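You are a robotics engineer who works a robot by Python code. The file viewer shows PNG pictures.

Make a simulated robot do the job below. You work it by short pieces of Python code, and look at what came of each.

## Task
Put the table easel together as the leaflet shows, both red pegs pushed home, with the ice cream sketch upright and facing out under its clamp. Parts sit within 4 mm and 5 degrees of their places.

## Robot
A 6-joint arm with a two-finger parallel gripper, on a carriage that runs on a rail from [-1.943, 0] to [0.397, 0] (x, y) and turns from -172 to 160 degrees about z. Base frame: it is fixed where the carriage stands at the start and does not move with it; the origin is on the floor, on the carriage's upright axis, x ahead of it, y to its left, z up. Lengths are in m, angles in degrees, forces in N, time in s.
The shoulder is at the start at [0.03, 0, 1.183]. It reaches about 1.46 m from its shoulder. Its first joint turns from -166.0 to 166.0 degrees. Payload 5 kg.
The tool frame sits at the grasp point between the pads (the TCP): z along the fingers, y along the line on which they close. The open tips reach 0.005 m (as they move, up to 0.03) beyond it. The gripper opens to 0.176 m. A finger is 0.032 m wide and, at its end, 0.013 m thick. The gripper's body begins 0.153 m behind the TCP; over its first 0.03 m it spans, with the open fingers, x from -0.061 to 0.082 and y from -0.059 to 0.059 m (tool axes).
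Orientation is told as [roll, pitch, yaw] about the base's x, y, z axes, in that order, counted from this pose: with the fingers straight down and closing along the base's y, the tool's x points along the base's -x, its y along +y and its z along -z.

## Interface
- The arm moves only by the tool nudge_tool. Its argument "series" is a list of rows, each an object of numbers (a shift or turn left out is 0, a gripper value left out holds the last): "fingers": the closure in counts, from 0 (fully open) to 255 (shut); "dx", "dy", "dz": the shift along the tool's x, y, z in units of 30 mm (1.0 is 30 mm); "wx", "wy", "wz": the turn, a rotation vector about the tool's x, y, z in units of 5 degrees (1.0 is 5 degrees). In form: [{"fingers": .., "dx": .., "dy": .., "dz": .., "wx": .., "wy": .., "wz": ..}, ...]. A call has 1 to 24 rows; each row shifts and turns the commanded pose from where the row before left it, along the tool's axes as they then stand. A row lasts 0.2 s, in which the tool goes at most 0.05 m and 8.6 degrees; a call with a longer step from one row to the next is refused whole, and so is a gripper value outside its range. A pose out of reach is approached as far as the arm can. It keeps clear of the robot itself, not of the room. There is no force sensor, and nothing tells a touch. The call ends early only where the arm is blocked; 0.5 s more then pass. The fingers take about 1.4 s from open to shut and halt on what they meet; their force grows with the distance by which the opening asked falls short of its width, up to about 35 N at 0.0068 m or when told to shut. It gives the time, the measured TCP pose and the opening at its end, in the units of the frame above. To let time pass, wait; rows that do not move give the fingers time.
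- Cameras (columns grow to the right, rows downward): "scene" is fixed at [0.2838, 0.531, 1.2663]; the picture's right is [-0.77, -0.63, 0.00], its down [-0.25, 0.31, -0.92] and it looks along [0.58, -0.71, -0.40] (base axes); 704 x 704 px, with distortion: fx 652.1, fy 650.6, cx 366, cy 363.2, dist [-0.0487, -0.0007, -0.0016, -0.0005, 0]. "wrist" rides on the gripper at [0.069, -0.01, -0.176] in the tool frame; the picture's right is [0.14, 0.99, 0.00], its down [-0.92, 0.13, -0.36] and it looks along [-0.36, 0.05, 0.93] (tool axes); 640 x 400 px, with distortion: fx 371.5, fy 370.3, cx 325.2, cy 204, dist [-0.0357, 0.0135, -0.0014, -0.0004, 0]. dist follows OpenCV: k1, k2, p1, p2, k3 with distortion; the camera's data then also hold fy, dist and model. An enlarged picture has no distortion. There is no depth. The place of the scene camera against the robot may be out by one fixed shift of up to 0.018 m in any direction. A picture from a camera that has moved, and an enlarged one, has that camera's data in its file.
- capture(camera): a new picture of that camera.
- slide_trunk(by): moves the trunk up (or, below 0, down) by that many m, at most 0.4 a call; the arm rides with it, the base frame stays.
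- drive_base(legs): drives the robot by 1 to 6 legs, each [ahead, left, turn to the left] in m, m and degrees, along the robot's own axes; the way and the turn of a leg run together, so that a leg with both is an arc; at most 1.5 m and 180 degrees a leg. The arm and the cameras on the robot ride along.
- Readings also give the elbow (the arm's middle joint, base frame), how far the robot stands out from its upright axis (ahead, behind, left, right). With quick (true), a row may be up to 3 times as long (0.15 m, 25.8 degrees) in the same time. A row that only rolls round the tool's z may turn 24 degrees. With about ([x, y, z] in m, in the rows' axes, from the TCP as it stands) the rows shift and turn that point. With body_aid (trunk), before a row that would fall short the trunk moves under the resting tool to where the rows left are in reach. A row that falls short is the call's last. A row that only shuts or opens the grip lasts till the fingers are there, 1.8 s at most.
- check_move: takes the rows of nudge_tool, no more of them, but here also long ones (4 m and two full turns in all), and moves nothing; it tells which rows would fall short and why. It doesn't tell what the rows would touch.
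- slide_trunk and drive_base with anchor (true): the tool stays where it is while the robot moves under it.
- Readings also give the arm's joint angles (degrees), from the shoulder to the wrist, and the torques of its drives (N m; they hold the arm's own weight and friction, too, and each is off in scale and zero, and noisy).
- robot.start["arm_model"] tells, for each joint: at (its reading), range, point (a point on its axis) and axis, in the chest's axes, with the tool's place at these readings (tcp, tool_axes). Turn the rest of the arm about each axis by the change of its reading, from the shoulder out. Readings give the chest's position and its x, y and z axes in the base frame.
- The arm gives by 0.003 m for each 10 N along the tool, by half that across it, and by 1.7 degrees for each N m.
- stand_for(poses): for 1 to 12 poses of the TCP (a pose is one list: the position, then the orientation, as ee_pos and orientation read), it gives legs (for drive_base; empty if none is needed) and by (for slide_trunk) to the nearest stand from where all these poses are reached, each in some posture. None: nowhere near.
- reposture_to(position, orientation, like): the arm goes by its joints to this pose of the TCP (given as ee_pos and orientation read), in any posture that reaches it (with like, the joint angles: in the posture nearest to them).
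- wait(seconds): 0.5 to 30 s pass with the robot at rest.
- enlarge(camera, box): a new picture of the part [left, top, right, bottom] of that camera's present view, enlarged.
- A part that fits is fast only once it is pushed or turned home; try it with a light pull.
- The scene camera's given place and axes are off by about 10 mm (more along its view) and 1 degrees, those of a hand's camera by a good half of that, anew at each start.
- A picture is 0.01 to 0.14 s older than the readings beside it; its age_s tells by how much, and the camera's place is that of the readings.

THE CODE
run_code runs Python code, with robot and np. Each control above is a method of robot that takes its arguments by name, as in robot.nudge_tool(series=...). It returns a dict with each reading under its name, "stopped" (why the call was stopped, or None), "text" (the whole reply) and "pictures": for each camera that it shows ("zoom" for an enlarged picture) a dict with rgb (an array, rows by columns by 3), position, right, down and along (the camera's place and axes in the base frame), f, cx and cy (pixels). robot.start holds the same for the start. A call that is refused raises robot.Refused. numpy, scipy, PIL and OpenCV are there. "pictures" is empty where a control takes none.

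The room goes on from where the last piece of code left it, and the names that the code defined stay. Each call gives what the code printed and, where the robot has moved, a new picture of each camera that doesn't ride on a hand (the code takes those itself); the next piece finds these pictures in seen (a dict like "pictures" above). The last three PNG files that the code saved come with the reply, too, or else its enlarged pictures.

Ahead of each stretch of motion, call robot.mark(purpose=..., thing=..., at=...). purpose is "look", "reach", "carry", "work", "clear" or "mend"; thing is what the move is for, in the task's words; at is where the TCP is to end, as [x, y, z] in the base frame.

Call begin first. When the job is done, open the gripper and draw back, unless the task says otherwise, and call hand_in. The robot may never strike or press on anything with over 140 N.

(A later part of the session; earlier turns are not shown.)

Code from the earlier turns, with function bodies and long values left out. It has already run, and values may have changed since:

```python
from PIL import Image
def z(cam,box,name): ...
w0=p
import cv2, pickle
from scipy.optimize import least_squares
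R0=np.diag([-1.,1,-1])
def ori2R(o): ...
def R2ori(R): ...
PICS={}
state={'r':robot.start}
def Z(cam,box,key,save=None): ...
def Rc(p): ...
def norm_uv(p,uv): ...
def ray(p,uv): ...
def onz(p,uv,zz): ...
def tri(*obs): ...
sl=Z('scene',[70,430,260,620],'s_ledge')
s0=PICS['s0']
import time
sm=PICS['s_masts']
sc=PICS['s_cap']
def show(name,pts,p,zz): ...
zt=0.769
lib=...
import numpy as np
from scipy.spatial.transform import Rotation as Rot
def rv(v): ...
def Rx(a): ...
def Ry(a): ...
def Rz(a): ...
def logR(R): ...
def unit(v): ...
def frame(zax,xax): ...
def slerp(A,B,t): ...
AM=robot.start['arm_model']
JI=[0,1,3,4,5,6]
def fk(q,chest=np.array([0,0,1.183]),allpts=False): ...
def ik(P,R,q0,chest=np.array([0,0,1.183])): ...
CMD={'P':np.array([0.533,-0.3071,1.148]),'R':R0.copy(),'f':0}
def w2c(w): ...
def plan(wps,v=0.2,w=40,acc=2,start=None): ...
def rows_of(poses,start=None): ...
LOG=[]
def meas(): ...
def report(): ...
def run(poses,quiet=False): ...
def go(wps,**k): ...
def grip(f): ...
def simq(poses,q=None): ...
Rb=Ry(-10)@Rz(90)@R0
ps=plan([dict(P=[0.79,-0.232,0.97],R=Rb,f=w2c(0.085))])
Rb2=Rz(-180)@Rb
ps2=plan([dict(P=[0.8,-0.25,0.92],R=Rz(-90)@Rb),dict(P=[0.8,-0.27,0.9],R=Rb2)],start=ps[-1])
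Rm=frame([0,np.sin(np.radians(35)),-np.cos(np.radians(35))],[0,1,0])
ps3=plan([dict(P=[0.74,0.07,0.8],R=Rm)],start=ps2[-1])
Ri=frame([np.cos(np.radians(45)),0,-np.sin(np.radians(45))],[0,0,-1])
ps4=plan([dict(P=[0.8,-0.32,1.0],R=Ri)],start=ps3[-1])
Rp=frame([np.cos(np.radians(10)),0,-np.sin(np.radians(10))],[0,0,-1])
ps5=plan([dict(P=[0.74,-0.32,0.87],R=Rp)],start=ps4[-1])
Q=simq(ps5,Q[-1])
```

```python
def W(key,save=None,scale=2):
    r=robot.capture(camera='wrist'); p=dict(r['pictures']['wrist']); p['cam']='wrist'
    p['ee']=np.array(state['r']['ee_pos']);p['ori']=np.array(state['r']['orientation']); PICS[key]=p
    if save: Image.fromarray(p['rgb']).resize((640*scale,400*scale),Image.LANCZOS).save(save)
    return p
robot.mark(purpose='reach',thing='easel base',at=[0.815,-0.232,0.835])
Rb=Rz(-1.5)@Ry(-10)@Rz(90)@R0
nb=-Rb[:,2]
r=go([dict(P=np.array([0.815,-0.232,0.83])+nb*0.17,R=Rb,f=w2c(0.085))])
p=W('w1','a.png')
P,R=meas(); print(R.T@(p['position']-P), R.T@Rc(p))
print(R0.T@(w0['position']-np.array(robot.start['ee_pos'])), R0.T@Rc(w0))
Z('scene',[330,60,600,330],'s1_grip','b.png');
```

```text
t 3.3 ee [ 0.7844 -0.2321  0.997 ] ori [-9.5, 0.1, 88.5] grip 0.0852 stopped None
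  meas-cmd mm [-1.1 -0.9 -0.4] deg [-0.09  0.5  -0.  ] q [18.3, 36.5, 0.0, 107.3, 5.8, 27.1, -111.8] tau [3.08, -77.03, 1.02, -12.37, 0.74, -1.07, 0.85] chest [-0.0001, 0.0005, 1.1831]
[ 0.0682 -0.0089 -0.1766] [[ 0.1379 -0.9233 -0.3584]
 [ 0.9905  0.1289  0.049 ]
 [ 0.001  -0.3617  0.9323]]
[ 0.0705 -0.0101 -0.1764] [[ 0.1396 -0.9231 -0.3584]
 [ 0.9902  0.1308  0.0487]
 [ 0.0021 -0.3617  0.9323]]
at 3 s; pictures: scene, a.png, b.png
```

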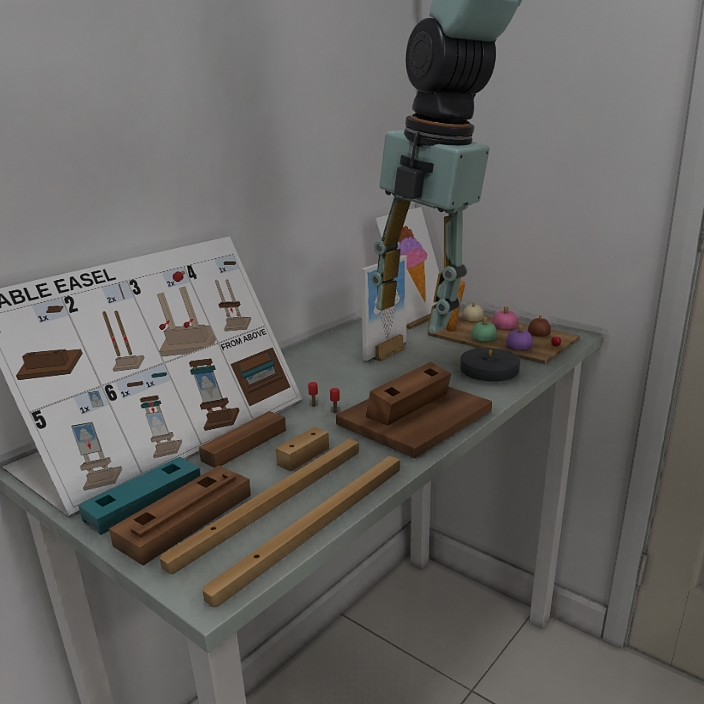

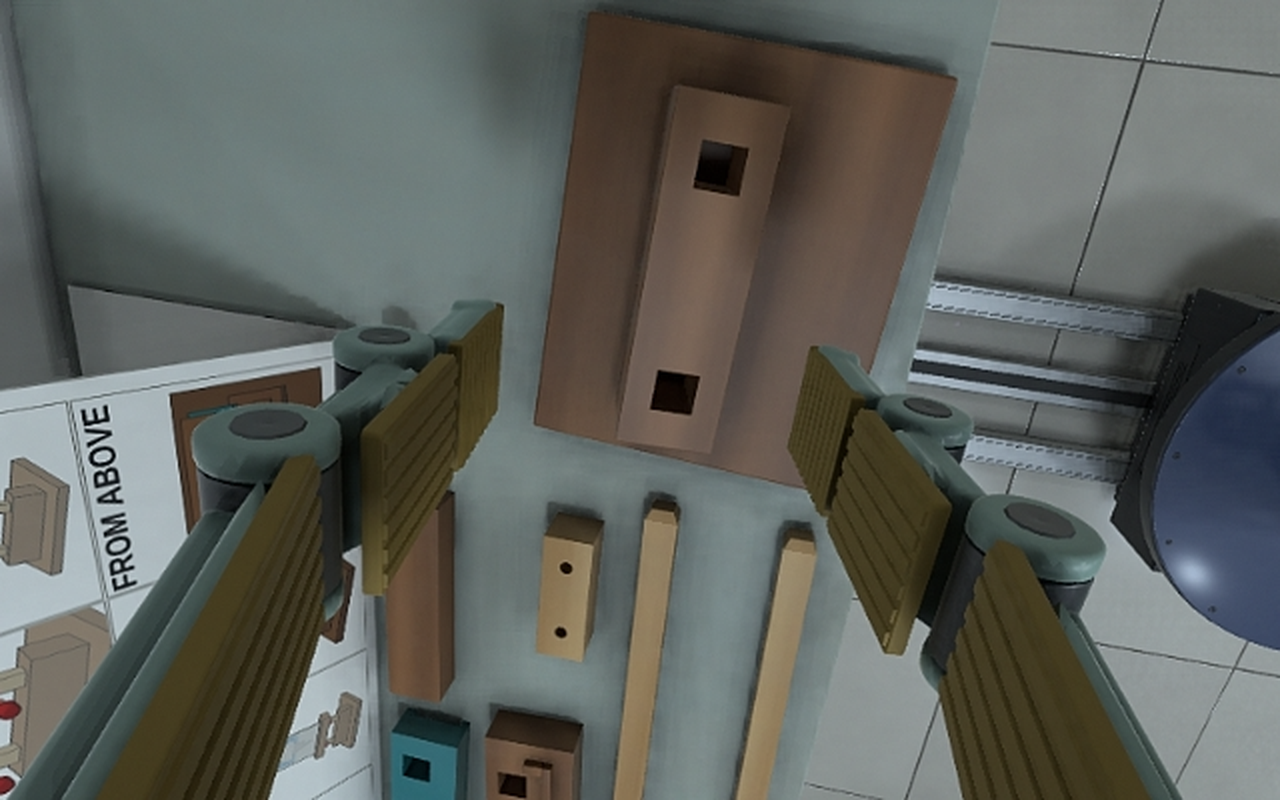

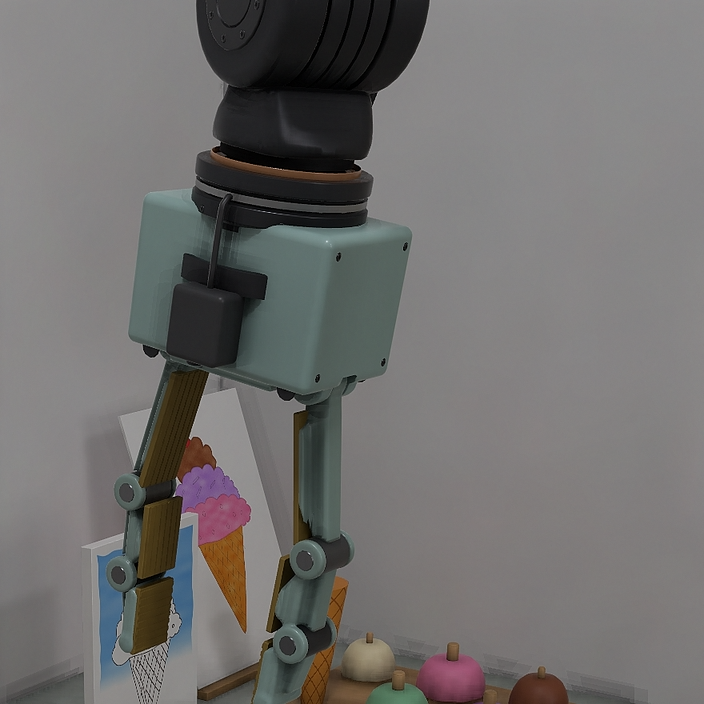

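```python
p=Z('wrist',[250,0,490,150],'w1_a','a.png');print(p['f'])
p=Z('wrist',[230,140,430,265],'w1_b','b.png');print(p['f'])
p=Z('wrist',[180,240,436,400],'w1_c','c.png');print(p['f'])
p=Z('scene',[350,215,490,355],'s1_tips')
```

```text
963.6
1170.3
901.1
at 3 s; pictures: a.png, b.png, c.png
```

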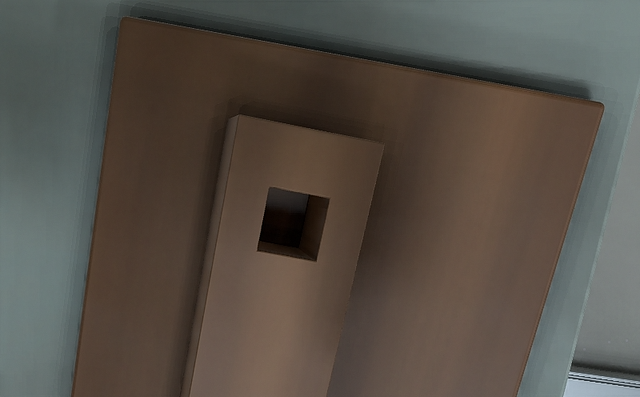

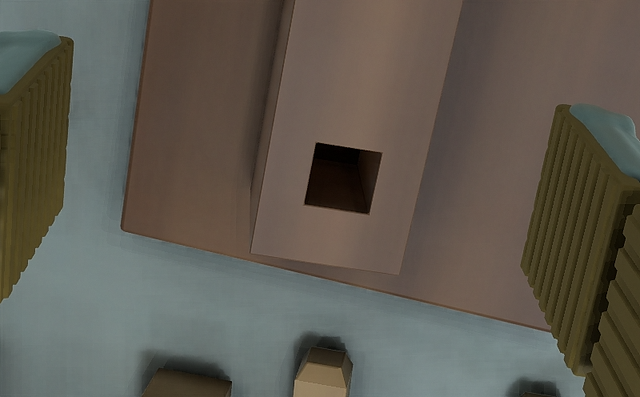

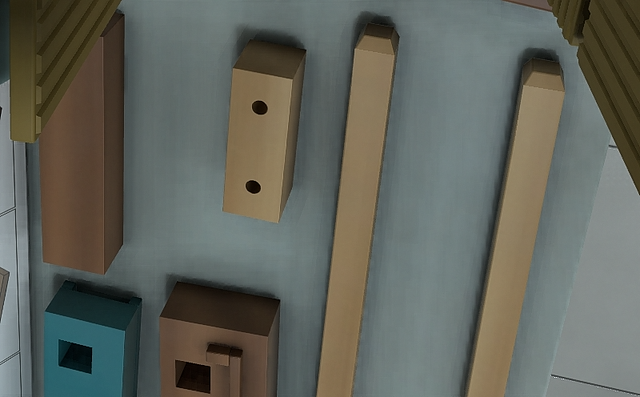

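```python
from scipy.ndimage import map_coordinates, gaussian_filter
PAR={};PRI={}
def par(n,v,s): 
    PAR[n]=v;PRI[n]=(v,s)
for i in range(3):
    par(f'st{i}',0,0.012);par(f'sw{i}',0,0.018);par(f'wt{i}',0,0.006);par(f'ww{i}',0,0.01)
par('zt',0.769,0.02)
def v3(x,n): return np.array([x[n+'0'],x[n+'1'],x[n+'2']])
VIEWS=set()
def view_of(key): return key.split('_')[0]
def camof(x,key):
    p=PICS[key];R=Rc(p);U,_,Vt=np.linalg.svd(R);R=U@Vt;o=np.array(p['position'],float)
    if p['cam']=='scene': return o+v3(x,'st'),R@rv(v3(x,'sw'))
    v=view_of(key)
    o=o+R@v3(x,'wt');R=R@rv(v3(x,'ww'))
    if v+'t0' in x: o=o+v3(x,v+'t');R=R@rv(v3(x,v+'w'))
    return o,R
def addview(v,st=0.0004,sw=0.0008):
    for i in range(3): par(f'{v}t{i}',0,st);par(f'{v}w{i}',0,sw)
def proj(x,key,X,cam=None):
    p=PICS[key];o,R=camof(x,key) if cam is None else cam;c=(np.atleast_2d(X)-o)@R;n=c[:,:2]/c[:,2:]
    if p.get('dist') is not None:
        k1,k2,p1,p2,k3=p['dist'];r2=(n**2).sum(1);a,b=n[:,0],n[:,1];g=1+k1*r2+k2*r2**2
        return np.c_[p['f']*(a*g+2*p1*a*b+p2*(r2+2*a*a))+p['cx'],p['fy']*(b*g+p1*(r2+2*b*b)+2*p2*a*b)+p['cy']]
    return n*p['f']+[p['cx'],p['cy']]
def cray(key,uv):
    o,R=camof(PAR,key);n=norm_uv(PICS[key],uv)[0];return o,unit(R@np.r_[n,1])
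def cplane(key,uv,P,n):
    o,d=cray(key,uv);return o+d*((np.array(P)-o)@n)/(d@n)
def conz(key,uv,zz): return cplane(key,uv,[0,0,zz],np.array([0,0,1.]))
def ctri(*obs):
    A=np.zeros((3,3));b=np.zeros(3);rs=[]
    for k,uv in obs:
        o,d=cray(k,uv);M=np.eye(3)-np.outer(d,d);A+=M;b+=M@o;rs.append((o,M))
    X=np.linalg.solve(A,b); return X,[float(round(1000*np.linalg.norm(M@(X-o)),1)) for o,M in rs]
class Shape:
    def __init__(s): s.p={};s.e=[];s.b=[]
    def box(s,n,lo,hi,T=None,edges='all',solid=True):
        T=(np.zeros(3),np.eye(3)) if T is None else T
        for i,a in enumerate('-+'):
            for j,b in enumerate('-+'):
                for k,c in enumerate('-+'):
                    s.p[n+a+b+c]=T[0]+T[1]@np.array([(lo,hi)[i][0],(lo,hi)[j][1],(lo,hi)[k][2]])
        for a in '-+':
            for b in '-+':
                if edges=='all' or 'v' in edges: s.e.append((n+a+b+'-',n+a+b+'+'))
                if edges=='all' or ('t' in edges and b=='+') or ('b' in edges and b=='-'):
                    s.e.append((n+'-'+a+b,n+'+'+a+b)); s.e.append((n+a+'-'+b,n+a+'+'+b))
        if solid: s.b.append((T[0]+T[1]@((np.array(lo)+hi)/2),T[1],(np.array(hi)-lo)/2))
    def sq(s,n,c,h,T=None):
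        T=(np.zeros(3),np.eye(3)) if T is None else T
        for i,a in zip((-1,1),'-+'):
            for j,b in zip((-1,1),'-+'): s.p[n+a+b]=T[0]+T[1]@(np.array(c)+[i*h,j*h,0])
        for a in '-+': s.e+= [(n+a+'-',n+a+'+'),(n+'-'+a,n+'+'+a)]
    def circ(s,n,c,r,ax,ay,N=12):
        s.p[n]=np.array(c,float)
        for i in range(N): s.p[f'{n}c{i}']=s.p[n]+r*(np.cos(2*np.pi*i/N)*np.array(ax)+np.sin(2*np.pi*i/N)*np.array(ay))
        s.e+=[(f'{n}c{i}',f'{n}c{(i+1)%N}') for i in range(N)]
for n,v in dict(pa=0.082,pb=0.105,ph=0.015,bx=-0.01,bz=0.06,ba=0.0225,bb=0.08,hs=0.05,hh=0.01,hu=0,
  mw=0.01,ml=0.34,mc=0.008,me=0.007,mh=0.07,mr=0.0033,
  la=0.028,lb=0.085,lh=0.03,lu=0.015,lhh=0.01,lipf=-0.017,lipb=-0.011,lipy=0.068,liph=0.006,lsy=0.06,lsb=-0.002,
  ca=0.022,cb=0.075,ch=0.028,cu=0.005,chh=0.01,cf=0.006,ka=0.017,kb=0.072,kh=0.026,
  oa=0.015,ob=0.04,oh=0.03,oy=0.0225,va=0.006,vb=0.06,vh=0.16,vz=0.004).items(): par(n,v,0.01)
par('th',np.radians(10),0.1)
def TE(x): return (np.array([x['bx'],0,x['bz']]),rv([0,x['th'],0]))
def sh_base(x):
    s=Shape(); s.box('p',[-x['pa'],-x['pb'],0],[x['pa'],x['pb'],x['ph']],edges='')
    T=TE(x); s.box('b',[-x['ba'],-x['bb'],-0.05],[x['ba'],x['bb'],0],T,edges='tv')
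    s.sq('h+',[x['hu'],x['hs'],0],x['hh'],T);s.sq('h-',[x['hu'],-x['hs'],0],x['hh'],T)
    for a in '-+':
        for b in '-+':
            P=s.p['b'+a+b+'+'];n=T[1][:,2];s.p['f'+a+b]=P-n*(P[2]-x['ph'])/n[2]
        s.e+=[('f'+a+'-','f'+a+'+'),('f-'+a,'f+'+a)]
    return s
def sh_mast(x):
    s=Shape();w=x['mw'];s.box('m',[-w,-w,x['mc']],[w,w,x['ml']-x['mc']])
    s.sq('e0',[0,0,0],x['me']);s.sq('e1',[0,0,x['ml']],x['me'])
    s.b.append((np.array([0,0,x['ml']/2]),np.eye(3),np.array([x['me'],x['me'],x['ml']/2])))
    s.circ('o',[-w,0,x['mh']],x['mr'],[0,1,0],[0,0,1]); return s
def sh_ledge(x):
    s=Shape();h=x['lh'];s.box('b',[-x['la'],-x['lb'],0],[x['la'],x['lb'],h],edges='tv')
    s.sq('h+',[x['lu'],x['hs'],h],x['lhh']);s.sq('h-',[x['lu'],-x['hs'],h],x['lhh'])
    s.box('l',[x['lipf'],-x['lipy'],h],[x['lipb'],x['lipy'],h+x['liph']],edges='')
    s.box('s+',[x['lipb'],x['lsy'],h],[x['lsb'],x['lipy'],h+x['liph']],edges='')
    s.box('s-',[x['lipb'],-x['lipy'],h],[x['lsb'],-x['lsy'],h+x['liph']],edges='');return s
def sh_clamp(x):
    s=Shape();h=x['ch'];s.box('b',[-x['ca'],-x['cb'],0],[x['ca'],x['cb'],h],edges='tv')
    s.sq('h+',[x['cu'],x['hs'],h],x['chh']);s.sq('h-',[x['cu'],-x['hs'],h],x['chh']);return s
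def sh_cap(x):
    s=Shape();s.box('b',[-x['ka'],-x['kb'],0],[x['ka'],x['kb'],x['kh']],edges='tv');return s
def sh_holder(x):
    s=Shape();s.box('b',[-x['oa'],-x['ob'],0],[x['oa'],x['ob'],x['oh']],edges='tv')
    for a,g in (('+',1),('-',-1)): s.circ('o'+a,[0,g*x['oy'],x['oh']],x['mr'],[1,0,0],[0,1,0])
    return s
def sh_canvas(x):
    s=Shape();s.box('b',[-x['va'],-x['vb'],0],[x['va'],x['vb'],x['vh']],edges='tv');return s
OBJ={}
def table_obj(n,shape,X,Y,yaw,Rl=np.eye(3),dz=None):
    par(n+'x',X,0.05);par(n+'y',Y,0.05);par(n+'a',np.radians(yaw),0.3)
    OBJ[n]=(shape,lambda x:(np.array([x[n+'x'],x[n+'y'],x['zt']+(x[dz] if dz else 0)]),rv([0,0,x[n+'a']])@Rl))
Rlie=np.array([[0,0,-1],[1,0,0],[0,-1,0]],float).T   # local x down, local z to -y
print(np.linalg.det(Rlie))
table_obj('B0',sh_base,0.805,-0.23,178.5)
table_obj('M1',sh_mast,0.735,0.24,1.5,Rlie,'mw');table_obj('M2',sh_mast,0.81,0.24,1.2,Rlie,'mw')
table_obj('L0',sh_ledge,0.87,0.167,4);table_obj('C0',sh_clamp,0.944,0.176,-1);table_obj('K0',sh_cap,0.952,0,1.4);table_obj('H0',sh_holder,0.86,-0.03,2)
table_obj('V0',sh_canvas,1.015,-0.42,-3,dz='vz')
def world(x,n,cache=None):
    shape,pose=OBJ[n];P,R=pose(x)
    if cache is None: s=shape(x)
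    else:
        if shape not in cache: cache[shape]=shape(x)
        s=cache[shape]
    return s,P,R
def wpt(n,pt,x=None):
    s,P,R=world(PAR if x is None else x,n);return P+R@s.p[pt]
CL=[]  # clicks (key,obj,pt,uv)
def clicks(key,obj,d): CL.extend((key,obj,k,np.array(v,float)) for k,v in d.items())
# base: local x = towards robot, local y = -y
clicks('s_base','B0',{'p+-+':(351,521),'p+++':(652,337),'p--+':(43,386),'p+--':(351,560),'b+-+':(260,348),'b+++':(493,228),'b--+':(176,296),'b-++':(413,182),'f+-':(245,430),'f++':(476,305),'f--':(160,396),
  'h-+-':(264,317),'h--+':(259,281),'h---':(231,296),'h-++':(295,300),'h++-':(417,240),'h+-+':(409,207),'h+--':(383,220),'h+++':(443,227)})
clicks('w0_base','B0',{'p+-+':(536,113),'p+++':(148,41),'p--+':(453,360),'p-++':(99,300),'b+-+':(469,256),'b+++':(168,203),'b--+':(450,338),'b-++':(154,287),'f+-':(452,225),'f++':(171,176),
  'h-+-':(429,274),'h--+':(385,303),'h++-':(238,240),'h+-+':(193,269)})
clicks('w1_a','B0',{'p-++':(122,17),'p+++':(604,103),'b-++':(239,115),'b+++':(385,143),'h+-+':(269,187),'h+++':(330,198),'h++-':(317,261),'h+--':(258,251)})
clicks('w1_b','B0',{'p--+':(122,230),'b--+':(251,252),'b+-+':(399,274),'h--+':(316,143),'h-++':(382,152),'h-+-':(369,214),'h---':(304,205)})
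clicks('s_ledge','L0',{'b++-':(163,426),'b-+-':(276,496),'b---':(670,236),'b+++':(151,364),'b-++':(267,432),'b--+':(664,177),'b+-+':(558,128),'h+++':(240,329),'h+-+':(276,349),'h+--':(324,319),'h++-':(289,300),'h-++':(471,190),'h--+':(506,209),'h---':(548,184),'h-+-':(513,168),
  'l-++':(265,380),'l-+-':(266,393),'l--+':(615,168),'s++++':(231,364),'s-+-+':(581,152),'s-+++':(566,161)})
clicks('s_ledge','C0',{'b+++':(39,278),'b-++':(107,328),'b--+':(486,138),'b+-+':(416,97),'h+++':(99,263),'h+-+':(127,282),'h+--':(179,257),'h++-':(150,238),'h-++':(342,145),'h--+':(371,161),'h---':(417,140),'h-+-':(387,123),'b++-':(51,335),'b-+-':(115,386)})
clicks('w0_clamp','C0',{'b--+':(176,252),'b+-+':(146,320),'b+++':(422,354),'h---':(197,284),'h--+':(233,288),'h-++':(220,316),'h-+-':(184,312),'h+--':(377,307),'h+-+':(412,311),'h+++':(397,339),'h++-':(362,334)})
clicks('w0_clamp','L0',{'b--+':(190,128),'b+-+':(158,222),'b---':(165,93),'h---':(229,182),'h--+':(266,185),'h-++':(255,215),'h-+-':(217,212)})
clicks('w1_c','C0',{'b+-+':(45,313),'b--+':(124,330),'h-+-':(58,339),'h---':(92,347),'h--+':(91,374),'h-++':(58,366)})
clicks('w1_c','L0',{'b+-+':(160,317),'b--+':(268,336),'h-+-':(175,360),'h---':(211,366),'h-++':(175,387)})
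clicks('s_cap','K0',{'b+++':(159,335),'b-++':(242,374),'b--+':(624,172),'b+-+':(541,141),'b++-':(168,411),'b---':(629,244)})
clicks('w0_pegs','K0',{'b--+':(289,276),'b-++':(564,303),'b+-+':(275,327),'b+++':(546,354),'b---':(278,242),'b-+-':(545,268)})
clicks('w1_c','K0',{'b+++':(43,262),'b-++':(104,274),'b-+-':(123,243)})
clicks('s_pegs','H0',{'b+++':(80,494),'b-++':(152,523),'b--+':(345,411),'b+-+':(276,384),'b-+-':(157,609),'b++-':(87,578),'o-':(268,421),'o+':(160,482)})
clicks('w0_pegs','H0',{'o-':(368,160),'o+':(459,171),'b--+':(338,132),'b-++':(504,151),'b+++':(489,197),'b+-+':(325,179)})
clicks('w1_c','H0',{'o-':(259,107),'o+':(253,187),'b+-+':(233,68),'b--+':(293,79),'b-++':(279,222),'b+++':(223,211)})
# masts: local x- is the top face, local y = +x base
clicks('s_masts','M1',{'o':(215,466),'m-+-':(47,563),'m---':(84,587),'m--+':(666,156),'m-++':(636,144)})
clicks('s_masts','M2',{'o':(77,377),'m--+':(535,101),'m-++':(506,90)})
clicks('s_ledge','M2',{'o':(532,358),'m-+-':(343,455),'m---':(380,481),'e0--':(364,491),'e0-+':(338,474)})
clicks('s_ledge','M1',{'o':(689,460),'m-+-':(497,571),'m---':(540,598),'e0--':(525,610),'e0-+':(493,591)})
clicks('w1_c','M2',{'m-++':(355,48),'m--+':(393,54),'e1-+':(364,35),'e1--':(390,39)})
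clicks('w1_c','M1',{'m-++':(522,85),'m--+':(564,91),'e1-+':(530,71),'e1--':(560,75)})
clicks('w0_base','M1',{'m--+':(601,121),'m-++':(599,151)});clicks('w0_base','M2',{'m--+':(564,244),'m-++':(559,273)})
clicks('s_canvas','V0',{'b-++':(162,133),'b+++':(141,130),'b--+':(387,59),'b-+-':(171,626),'b++-':(151,617),'b---':(385,522)})
addview('w0');addview('w1')
ED=[] # edge obs (key,obj,a,b,uvs,weight)
def resid(x,cl,ed,pri,sig=1.2):
    cache={};Wd={};cams={};out=[]
    def wp(o,pt):
        if o not in Wd: Wd[o]=world(x,o,cache)
        s,P,R=Wd[o];return P+R@s.p[pt]
    def cm(k):
        if k not in cams: cams[k]=camof(x,k)
        return cams[k]
    for k,o,pt,uv in cl: out.append((proj(x,k,wp(o,pt),cm(k))[0]-uv)/sig)
    for k,o,a,b,uvs,wt in ed:
        A,B=proj(x,k,np.array([wp(o,a),wp(o,b)]),cm(k));t=(B-A)/np.linalg.norm(B-A)
        out.append(((uvs-A)@np.array([-t[1],t[0]]))*wt)
    out.append(np.array([(x[n]-PRI[n][0])/PRI[n][1] for n in pri]))
    return np.concatenate(out)
COV={}
def solve(free=None,cl=None,ed=None,sig=1.2,nfev=15):
    free=list(PAR) if free is None else free; cl=CL if cl is None else cl; ed=ED if ed is None else ed
    def f(v):
        x=dict(PAR);x.update(zip(free,v));r=resid(x,cl,ed,free,sig)
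        n=len(free);q=r[:-n];return np.r_[np.sign(q)*np.sqrt(2*2.25*(np.sqrt(1+q*q/2.25)-1)),r[-n:]]
    s=least_squares(f,np.array([PAR[n] for n in free],float),x_scale=1e-3,max_nfev=nfev,diff_step=None)
    PAR.update(zip(free,s.x));C=np.linalg.inv(s.jac.T@s.jac);COV.update(zip(free,np.sqrt(np.diag(C))))
    return np.sqrt(np.mean(s.fun**2))
def pp(names): print('  '.join(f'{n}={PAR[n]*1000:.1f}±{COV.get(n,0)*1000:.1f}' for n in names))
t0=time.time();print(solve(),time.time()-t0);pp(PAR)
for k,o,pt,uv in CL:
    e=proj(PAR,k,wpt(o,pt))[0]-uv
    if np.linalg.norm(e)>2.5: print(k,o,pt,e)
```

```text
1.0
0.6630817683564264 7.301745414733887
st0=-29.5±5.3  sw0=11.7±1.6  wt0=2.2±1.6  ww0=-3.8±1.7  st1=2.0±4.5  sw1=6.5±6.6  wt1=-4.5±1.9  ww1=-2.9±2.4  st2=17.8±5.4  sw2=21.9±2.9  wt2=6.5±5.0  ww2=9.5±6.6  zt=794.6±5.5  pa=79.3±0.4  pb=99.5±0.5  ph=19.9±0.4  bx=-7.0±0.2  bz=63.1±0.4  ba=21.9±0.2  bb=75.0±0.4  hs=48.3±0.3  hh=9.3±0.1  hu=-0.1±0.2  mw=8.8±0.1  ml=336.1±1.8  mc=4.8±0.2  me=6.2±0.2  mh=70.7±0.5  mr=3.3±10.0  la=29.0±0.3  lb=85.4±0.5  lh=25.6±0.3  lu=11.5±0.3  lhh=9.5±0.1  lipf=-15.4±0.5  lipb=-11.0±10.0  lipy=74.1±0.4  liph=5.0±0.3  lsy=67.0±0.7  lsb=1.7±0.5  ca=22.4±0.3  cb=75.6±0.4  ch=23.3±0.3  cu=5.3±0.3  chh=9.6±0.1  cf=6.0±10.0  ka=16.9±0.2  kb=70.1±0.4  kh=23.2±0.3  oa=13.8±0.2  ob=40.0±0.3  oh=27.6±0.3  oy=22.2±0.2  va=4.7±0.3  vb=64.1±1.3  vh=178.7±3.2  vz=10.3±8.4  th=204.5±6.4  B0x=779.7±1.4  B0y=-239.5±1.2  B0a=3067.5±7.1  M1x=713.3±2.7  M1y=233.6±2.3  M1a=14.8±7.2  M2x=791.6±2.7  M2y=230.6±2.5  M2a=7.1±7.2  L0x=854.3±2.4  L0y=155.3±2.4  L0a=44.9±7.3  C0x=931.4±2.6  C0y=163.3±2.8  C0a=-31.0±7.4  K0x=935.7±1.9  K0y=-16.2±2.4  K0a=6.1±7.4  H0x=841.9±1.5  H0y=-45.2±1.7  H0a=-5.1±7.8  V0x=983.4±13.1  V0y=-429.4±17.1  V0a=-14.6±9.9  w0t0=0.0±0.4  w0w0=0.2±0.8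  w0t1=0.0±0.4  w0w1=-0.3±0.8  w0t2=-0.1±0.4  w0w2=0.6±0.7  w1t0=0.0±0.4  w1w0=-0.2±0.8  w1t1=-0.0±0.4  w1w1=0.3±0.8  w1t2=0.0±0.4  w1w2=-0.5±0.7
s_base B0 p+-+ [ 0.0365 -2.6802]
s_base B0 p+-- [-0.5902  5.5504]
s_ledge L0 b++- [1.8724 1.7398]
s_ledge L0 b-++ [-3.9446 -1.9014]
s_ledge L0 b+-+ [-3.6543  0.2263]
s_ledge C0 b-+- [2.8996 0.2429]
s_masts M2 m--+ [ 2.6212 -0.3056]
s_ledge M1 e0-- [-3.4963  0.1858]
w0_base M1 m--+ [4.9883 0.5928]
at 3 s; pictures: none, as the robot has not moved
```

```python
p=Z('wrist',[160,140,320,240],'w1_fl','a.png');print(p['f'])
p=Z('wrist',[370,160,530,260],'w1_fr','b.png');print(p['f'])
p=Z('scene',[360,230,480,350],'s1_tips','c.png')
```

```text
1460.2
1453.0
at 3 s; pictures: a.png, b.png, c.png
```

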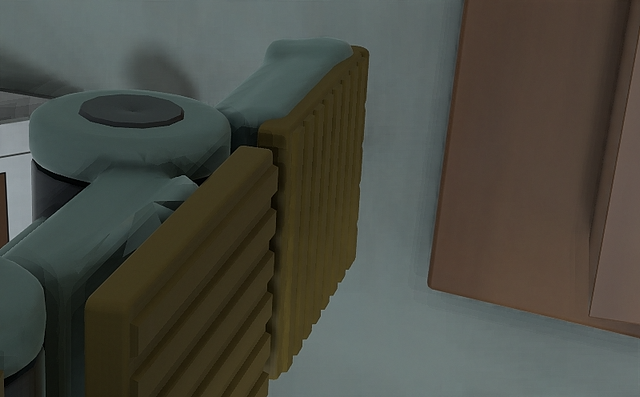

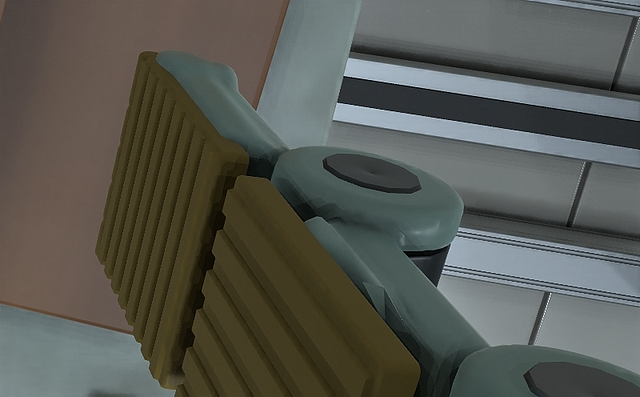

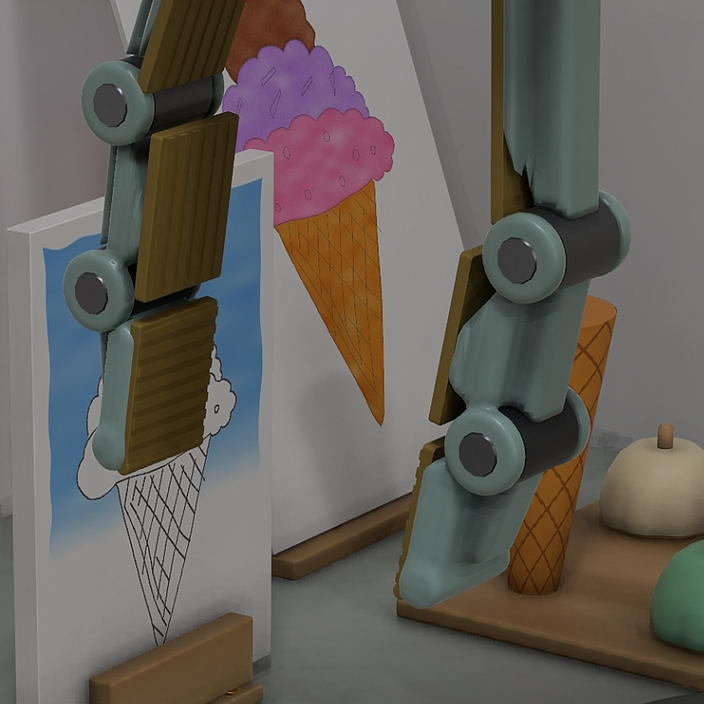

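```python
def mount():
    ts=[];Rs=[];seen_=set()
    for k,p in PICS.items():
        if p['cam']=='wrist' and view_of(k) not in seen_:
            seen_.add(view_of(k));R=ori2R(p['ori']);ts.append(R.T@(p['position']-p['ee']));Rs.append(R.T@Rc(p))
    return np.clip(np.mean(ts,0),np.array([0.069,-0.01,-0.176])-0.0005,np.array([0.069,-0.01,-0.176])+0.0005),Rot.from_matrix(Rs).mean().as_matrix(),np.array(ts)
MT,MR,_=mount()
def toolpose(v,x=None):
    p=PICS[v];R=Rc(p);U,_,Vt=np.linalg.svd(R);R=U@Vt;o=np.array(p['position'],float)
    if x is not None and v+'t0' in x: o=o+v3(x,v+'t');R=R@rv(v3(x,v+'w'))
    Rt=R@MR.T;return o-Rt@MT,Rt
par('gx',0.016,0.0007);par('ghx',0.018,0.005);par('ghx2',0.018,0.005)
def grip_obj(n,v,w):
    par(n+'ty',w/2,0.0005);par(n+'tz',0.02,0.015);par(n+'hy',w/2,0.003);par(n+'hz',-0.015,0.02);par(n+'ky',w/2+0.012,0.01);par(n+'kz',-0.02,0.02);par(n+'jy',w/2+0.012,0.02);par(n+'jz',-0.06,0.03)
    def sh(x):
        s=Shape()
        for a,i in (('-',-1),('+',1)):
            for b,j in (('-',-1),('+',1)):
                s.p['t'+a+b]=np.array([i*x['gx'],j*x[n+'ty'],x[n+'tz']]);s.p['h'+a+b]=np.array([i*x['gx'],j*x[n+'hy'],x[n+'hz']])
                s.p['k'+a+b]=np.array([i*x['ghx'],j*x[n+'ky'],x[n+'kz']]);s.p['j'+a+b]=np.array([i*x['ghx2'],j*x[n+'jy'],x[n+'jz']])
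        return s
    OBJ[n]=(sh,lambda x:toolpose(v,x))
grip_obj('G1','w1',0.0852);grip_obj('G0','w0',0.176)
clicks('w1_fl','G1',{'t+-':(369,48),'t--':(356,260),'k+-':(132,108)})
clicks('w1_fr','G1',{'t++':(139,53),'t-+':(95,254),'k++':(371,172)})
clicks('s1_tips','G1',{'t--':(127,473),'t+-':(203,443),'k--':(90,293),'j--':(108,105),'k-+':(477,455),'j-+':(515,263),'t-+':(396,597)})
clicks('w1','G1',{'k+-':(383/2-.25,335/2-.25),'j+-':(268/2-.25,424/2-.25),'k++':(929/2-.25,407/2-.25),'j++':(1039/2-.25,520/2-.25)})
clicks('s_grip','G0',{'t--':(349,549),'t+-':(443,557),'k+-':(479,412),'j+-':(502,263),'k++':(253,488),'j++':(272,305)})
clicks('w0','G0',{'k+-':(100/2-.25,339/2-.25),'k++':(1184/2-.25,478/2-.25),'t+-':(301/2-.25,303/2-.25),'t--':(304/2-.25,421/2-.25),'t++':(1003/2-.25,396/2-.25),'t-+':(969/2-.25,501/2-.25)})
CL[:]=[c for c in CL if (c[0],c[1],c[2]) not in [('s_base','B0','p+--'),('w0_base','M1','m--+'),('s_ledge','L0','b-++'),('s_ledge','L0','b+-+'),('s_ledge','M1','e0--')]]
def outl(th=2.5):
    for k,o,pt,uv in CL:
        e=proj(PAR,k,wpt(o,pt))[0]-uv
        if np.linalg.norm(e)>th: print(k,o,pt,np.round(e,1))
t0=time.time();print(solve(),time.time()-t0);pp(PAR);outl()
```

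```text
0.6592739205516756 14.156384468078613
st0=-34.7±1.5  sw0=10.4±1.2  wt0=0.2±0.2  ww0=-3.9±1.1  st1=-5.0±2.2  sw1=-3.9±1.4  wt1=-2.4±1.4  ww1=-0.6±1.0  st2=18.1±3.6  sw2=17.8±0.8  wt2=7.2±3.3  ww2=-0.0±0.9  zt=795.1±4.1  pa=79.2±0.3  pb=99.5±0.3  ph=19.8±0.3  bx=-6.9±0.2  bz=63.0±0.3  ba=21.8±0.1  bb=74.9±0.2  hs=48.2±0.1  hh=9.2±0.1  hu=-0.1±0.2  mw=8.8±0.1  ml=335.1±1.0  mc=4.9±0.2  me=6.2±0.2  mh=70.7±0.4  mr=3.3±10.0  la=28.9±0.2  lb=85.1±0.3  lh=25.7±0.2  lu=11.2±0.3  lhh=9.5±0.1  lipf=-15.7±0.5  lipb=-11.0±10.0  lipy=73.8±0.3  liph=5.0±0.4  lsy=66.7±0.6  lsb=1.3±0.5  ca=22.3±0.2  cb=75.4±0.3  ch=23.4±0.2  cu=5.2±0.3  chh=9.6±0.1  cf=6.0±10.0  ka=16.9±0.2  kb=69.9±0.2  kh=23.2±0.2  oa=13.8±0.1  ob=39.8±0.2  oh=27.6±0.2  oy=22.1±0.2  va=4.6±0.3  vb=63.8±1.2  vh=178.2±3.2  vz=9.9±8.4  th=205.0±6.4  B0x=781.3±0.7  B0y=-238.0±0.4  B0a=3077.8±1.4  M1x=710.4±0.9  M1y=233.0±1.3  M1a=24.2±1.8  M2x=788.6±1.0  M2y=230.8±1.3  M2a=16.7±1.8  L0x=851.9±1.0  L0y=156.4±1.2  L0a=53.7±2.5  C0x=928.6±1.1  C0y=165.2±1.2  C0a=-20.7±2.6  K0x=934.7±1.1  K0y=-13.7±0.8  K0a=16.6±2.6  H0x=841.3±0.9  H0y=-43.6±0.7  H0a=5.2±3.6  V0x=986.7±13.0  V0y=-425.2±16.8  V0a=-5.3±7.0  w0t0=0.1±0.4  w0w0=0.2±0.7  w0t1=0.5±0.4  w0w1=-0.2±0.7  w0t2=0.1±0.4  w0w2=0.5±0.7  w1t0=-0.1±0.4  w1w0=0.1±0.7  w1t1=-0.5±0.4  w1w1=0.3±0.7  w1t2=-0.1±0.4  w1w2=-1.0±0.7  gx=16.0±0.1  ghx=17.4±0.2  ghx2=17.1±0.2  G1ty=42.9±0.2  G1tz=31.3±3.8  G1hy=42.6±3.0  G1hz=-15.0±20.0  G1ky=60.9±0.2  G1kz=-13.3±3.8  G1jy=62.3±0.3  G1jz=-63.2±3.7  G0ty=88.6±0.3  G0tz=7.8±3.7  G0hy=88.0±3.0  G0hz=-15.0±20.0  G0ky=105.6±0.5  G0kz=-37.9±3.7  G0jy=106.5±1.0  G0jz=-88.0±3.6
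s_ledge C0 b-+- [2.9 0.5]
s_masts M2 m--+ [ 2.5 -0.1]
w0_base M2 m--+ [1.9 1.8]
s1_tips G1 t-+ [-5.4 -4.1]
s_grip G0 t+- [-2.7 -0.2]
s_grip G0 k+- [0.9 5.9]
s_grip G0 j+- [0.8 2.4]
w0 G0 t-+ [-1.5  2.4]
at 3 s; pictures: none, as the robot has not moved
```

```python
PRI['G0tz']=(0.005,0.0007)
CL[:]=[c for c in CL if (c[0],c[1],c[2]) not in [('s1_tips','G1','t-+'),('s_grip','G0','k+-')]]
def boxes_of(objs):
    B=[]
    for n in objs:
        s,P,R=world(PAR,n)
        for c,Rb_,h in s.b: B.append((P+R@c,R@Rb_,h))
    return B
def finger_boxes(v,w):
    P,R=toolpose(v,PAR);B=[]
    for g in (-1,1):
        B.append((P+R@np.array([0,g*(w/2+0.009),0.012]),R,np.array([0.0175,0.0095,0.021])))
        B.append((P+R@np.array([0,g*(w/2+0.017),-0.035]),R,np.array([0.02,0.016,0.04])))
        B.append((P+R@np.array([0,g*(w/4+0.036),-0.11]),R,np.array([0.02,0.022,0.05])))
    B.append((P+R@np.array([-0.005,0,-0.22]),R,np.array([0.05,0.06,0.065])))
    return B
def visible(o,X,B,eps=0.0005):
    vis=np.ones(len(X),bool)
    for c,R,h in B:
        a=(o-c)@R;d=(X-o)@R;hh=np.maximum(h-eps,1e-5)
        with np.errstate(divide='ignore',invalid='ignore'):
            t1=(-hh-a)/d;t2=(hh-a)/d
        tn=np.minimum(t1,t2).max(1);tf=np.maximum(t1,t2).min(1)
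        vis&=~((tn<tf)&(tn<1)&(tn>0))
    return vis
def vis_edges(key,objs,B,step=10):
    o,_=camof(PAR,key);H,Wd=PICS[key]['rgb'].shape[:2]
    for n in objs:
        s,P,R=world(PAR,n)
        for a,b in s.e:
            A3,B3=P+R@s.p[a],P+R@s.p[b]
            oo,Rr=camof(PAR,key)
            if min((A3-oo)@Rr[:,2],(B3-oo)@Rr[:,2])<0.02: continue
            A,Bq=proj(PAR,key,np.array([A3,B3]));L=np.linalg.norm(Bq-A)
            if L<3: continue
            m=int(min(max(L/step,1),400));t=(np.arange(m)+0.5)/m
            X=A3+(B3-A3)*t[:,None];uv=proj(PAR,key,X)
            ok=visible(o,X,B)&(uv[:,0]>7)&(uv[:,1]>7)&(uv[:,0]<Wd-8)&(uv[:,1]<H-8)
            if ok.any(): yield n,a,b,uv[ok],(Bq-A)/L,L
PV={}   # picture key -> (objects to fit, extra occluding objects, (view,width) of fingers)
def occl(key):
    objs,extra,fw=PV[key];return boxes_of(list(objs)+list(extra))+(finger_boxes(*fw) if fw else [])
def find_edges(key,rad=3.5,gmin=2.5,only=None):
    p=PICS[key]
    if 'sm' not in p: p['sm']=gaussian_filter(p['rgb'].astype(float),(0.8,0.8,0))
    im=p['sm'];out=[];ss=np.arange(-rad-0.5,rad+0.51,0.5)
    for n,a,b,uv,t,L in vis_edges(key,PV[key][0] if only is None else only,occl(key)):
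        nr=np.array([-t[1],t[0]]);tt=np.linspace(-1,1,5)*min(4,L/4)
        G=uv[:,None,None,:]+ss[None,:,None,None]*nr+tt[None,None,:,None]*t
        pr=np.stack([map_coordinates(im[...,c],[G[...,1],G[...,0]],order=3,prefilter=False,mode='nearest') for c in range(3)],-1).mean(2)
        g=np.linalg.norm(pr[:,2:]-pr[:,:-2],axis=-1);sg=ss[1:-1];pts=[]
        for i in range(len(uv)):
            j=np.argmax(g[i])
            if j==0 or j==len(sg)-1 or g[i,j]<gmin: continue
            d=0.5*(g[i,j-1]-g[i,j+1])/(g[i,j-1]-2*g[i,j]+g[i,j+1]-1e-9);pts.append(uv[i]+nr*(sg[j]+0.5*d))
        if pts: out.append((key,n,a,b,np.array(pts),1/0.5/np.sqrt(max(len(pts)/3,1))))
    return out
def overlay(key,save,scale=1,crop=None,objs=None):
    p=PICS[key];im=cv2.resize(np.ascontiguousarray(p['rgb']),None,fx=scale,fy=scale,interpolation=cv2.INTER_CUBIC)
    im=np.clip(255*(im/255.)**0.75,0,255).astype(np.uint8)
    for n,a,b,uv,t,L in vis_edges(key,PV[key][0] if objs is None else objs,occl(key),step=4):
        for q in uv: cv2.circle(im,tuple(np.round(((q+0.5)*scale-0.5)*16).astype(int)),10,(0,255,0),-1,cv2.LINE_AA,4)
    Image.fromarray(im).save(save)
ALL0=['B0','M1','M2','L0','C0','K0','H0','V0']
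for k in ['s_base','s_pegs','s_ledge','s_masts','s_cap','s_canvas']: PV[k]=(ALL0,[],None)
for k in ['w0_base','w0_pegs','w0_clamp']: PV[k]=(ALL0,[],('w0',0.176))
for k in ['w1_a','w1_b','w1_c']: PV[k]=(ALL0,[],('w1',0.085))
def refresh(keys,**k):
    ED[:]=[e for e in ED if e[0] not in keys]+[e for key in keys for e in find_edges(key,**k)]
refresh(list(PV));print(len(ED))
t0=time.time();print(solve(sig=2.0,nfev=8),time.time()-t0);pp(PAR)
overlay('s_ledge','a.png',2);overlay('w1_c','b.png',2);overlay('w1_a','c.png',2)
```

```text
501
0.480740449679007 31.32005763053894
st0=-34.4±1.4  sw0=11.0±0.5  wt0=0.3±0.2  ww0=-4.4±0.8  st1=-4.4±1.8  sw1=-2.9±1.4  wt1=-1.6±0.4  ww1=-1.1±0.9  st2=20.0±1.0  sw2=17.8±0.6  wt2=4.7±0.8  ww2=-1.7±1.3  zt=797.7±1.2  pa=79.2±0.3  pb=99.5±0.3  ph=19.9±0.1  bx=-7.0±0.3  bz=63.1±0.1  ba=21.9±0.1  bb=75.0±0.2  hs=48.1±0.1  hh=9.3±0.0  hu=-0.0±0.0  mw=9.0±0.0  ml=335.6±0.7  mc=5.4±0.1  me=6.3±0.0  mh=70.5±0.2  mr=3.6±0.0  la=29.1±0.1  lb=85.1±0.2  lh=25.8±0.1  lu=11.0±0.1  lhh=9.6±0.0  lipf=-16.0±0.6  lipb=-11.0±10.0  lipy=73.7±0.4  liph=5.3±0.5  lsy=66.6±1.0  lsb=0.9±0.7  ca=22.8±0.1  cb=75.0±0.2  ch=23.7±0.1  cu=4.7±0.1  chh=9.6±0.0  cf=6.0±10.0  ka=16.9±0.1  kb=70.0±0.1  kh=23.7±0.1  oa=14.0±0.0  ob=39.9±0.1  oh=27.8±0.1  oy=22.0±0.1  va=4.6±0.1  vb=64.6±1.2  vh=178.2±3.2  vz=10.1±8.4  th=207.6±1.2  B0x=781.1±0.5  B0y=-237.9±0.4  B0a=3078.4±1.5  M1x=710.1±0.8  M1y=233.0±1.1  M1a=22.7±1.5  M2x=788.3±0.9  M2y=230.8±1.1  M2a=15.3±1.5  L0x=851.4±0.8  L0y=156.7±1.0  L0a=53.1±1.6  C0x=928.3±0.9  C0y=165.5±1.0  C0a=-19.3±1.7  K0x=934.2±0.8  K0y=-13.5±0.7  K0a=14.0±1.6  H0x=841.0±0.6  H0y=-43.3±0.6  H0a=3.6±1.7  V0x=986.4±13.0  V0y=-425.7±16.8  V0a=2.9±3.3  w0t0=0.1±0.4  w0w0=0.5±0.7  w0t1=0.6±0.4  w0w1=0.6±0.6  w0t2=0.1±0.3  w0w2=1.2±0.6  w1t0=-0.0±0.4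  w1w0=-0.2±0.7  w1t1=-0.6±0.4  w1w1=-0.0±0.7  w1t2=-0.1±0.3  w1w2=-1.6±0.6  gx=16.0±0.1  ghx=17.5±0.2  ghx2=17.3±0.3  G1ty=42.8±0.2  G1tz=28.5±0.9  G1hy=42.6±3.0  G1hz=-15.0±20.0  G1ky=60.8±0.2  G1kz=-15.9±0.9  G1jy=62.3±0.3  G1jz=-65.8±0.9  G0ty=88.4±0.4  G0tz=5.1±0.7  G0hy=88.0±3.0  G0hz=-15.0±20.0  G0ky=105.8±0.6  G0kz=-40.0±1.0  G0jy=106.7±1.4  G0jz=-90.5±1.0
at 3 s; pictures: a.png, b.png, c.png
```

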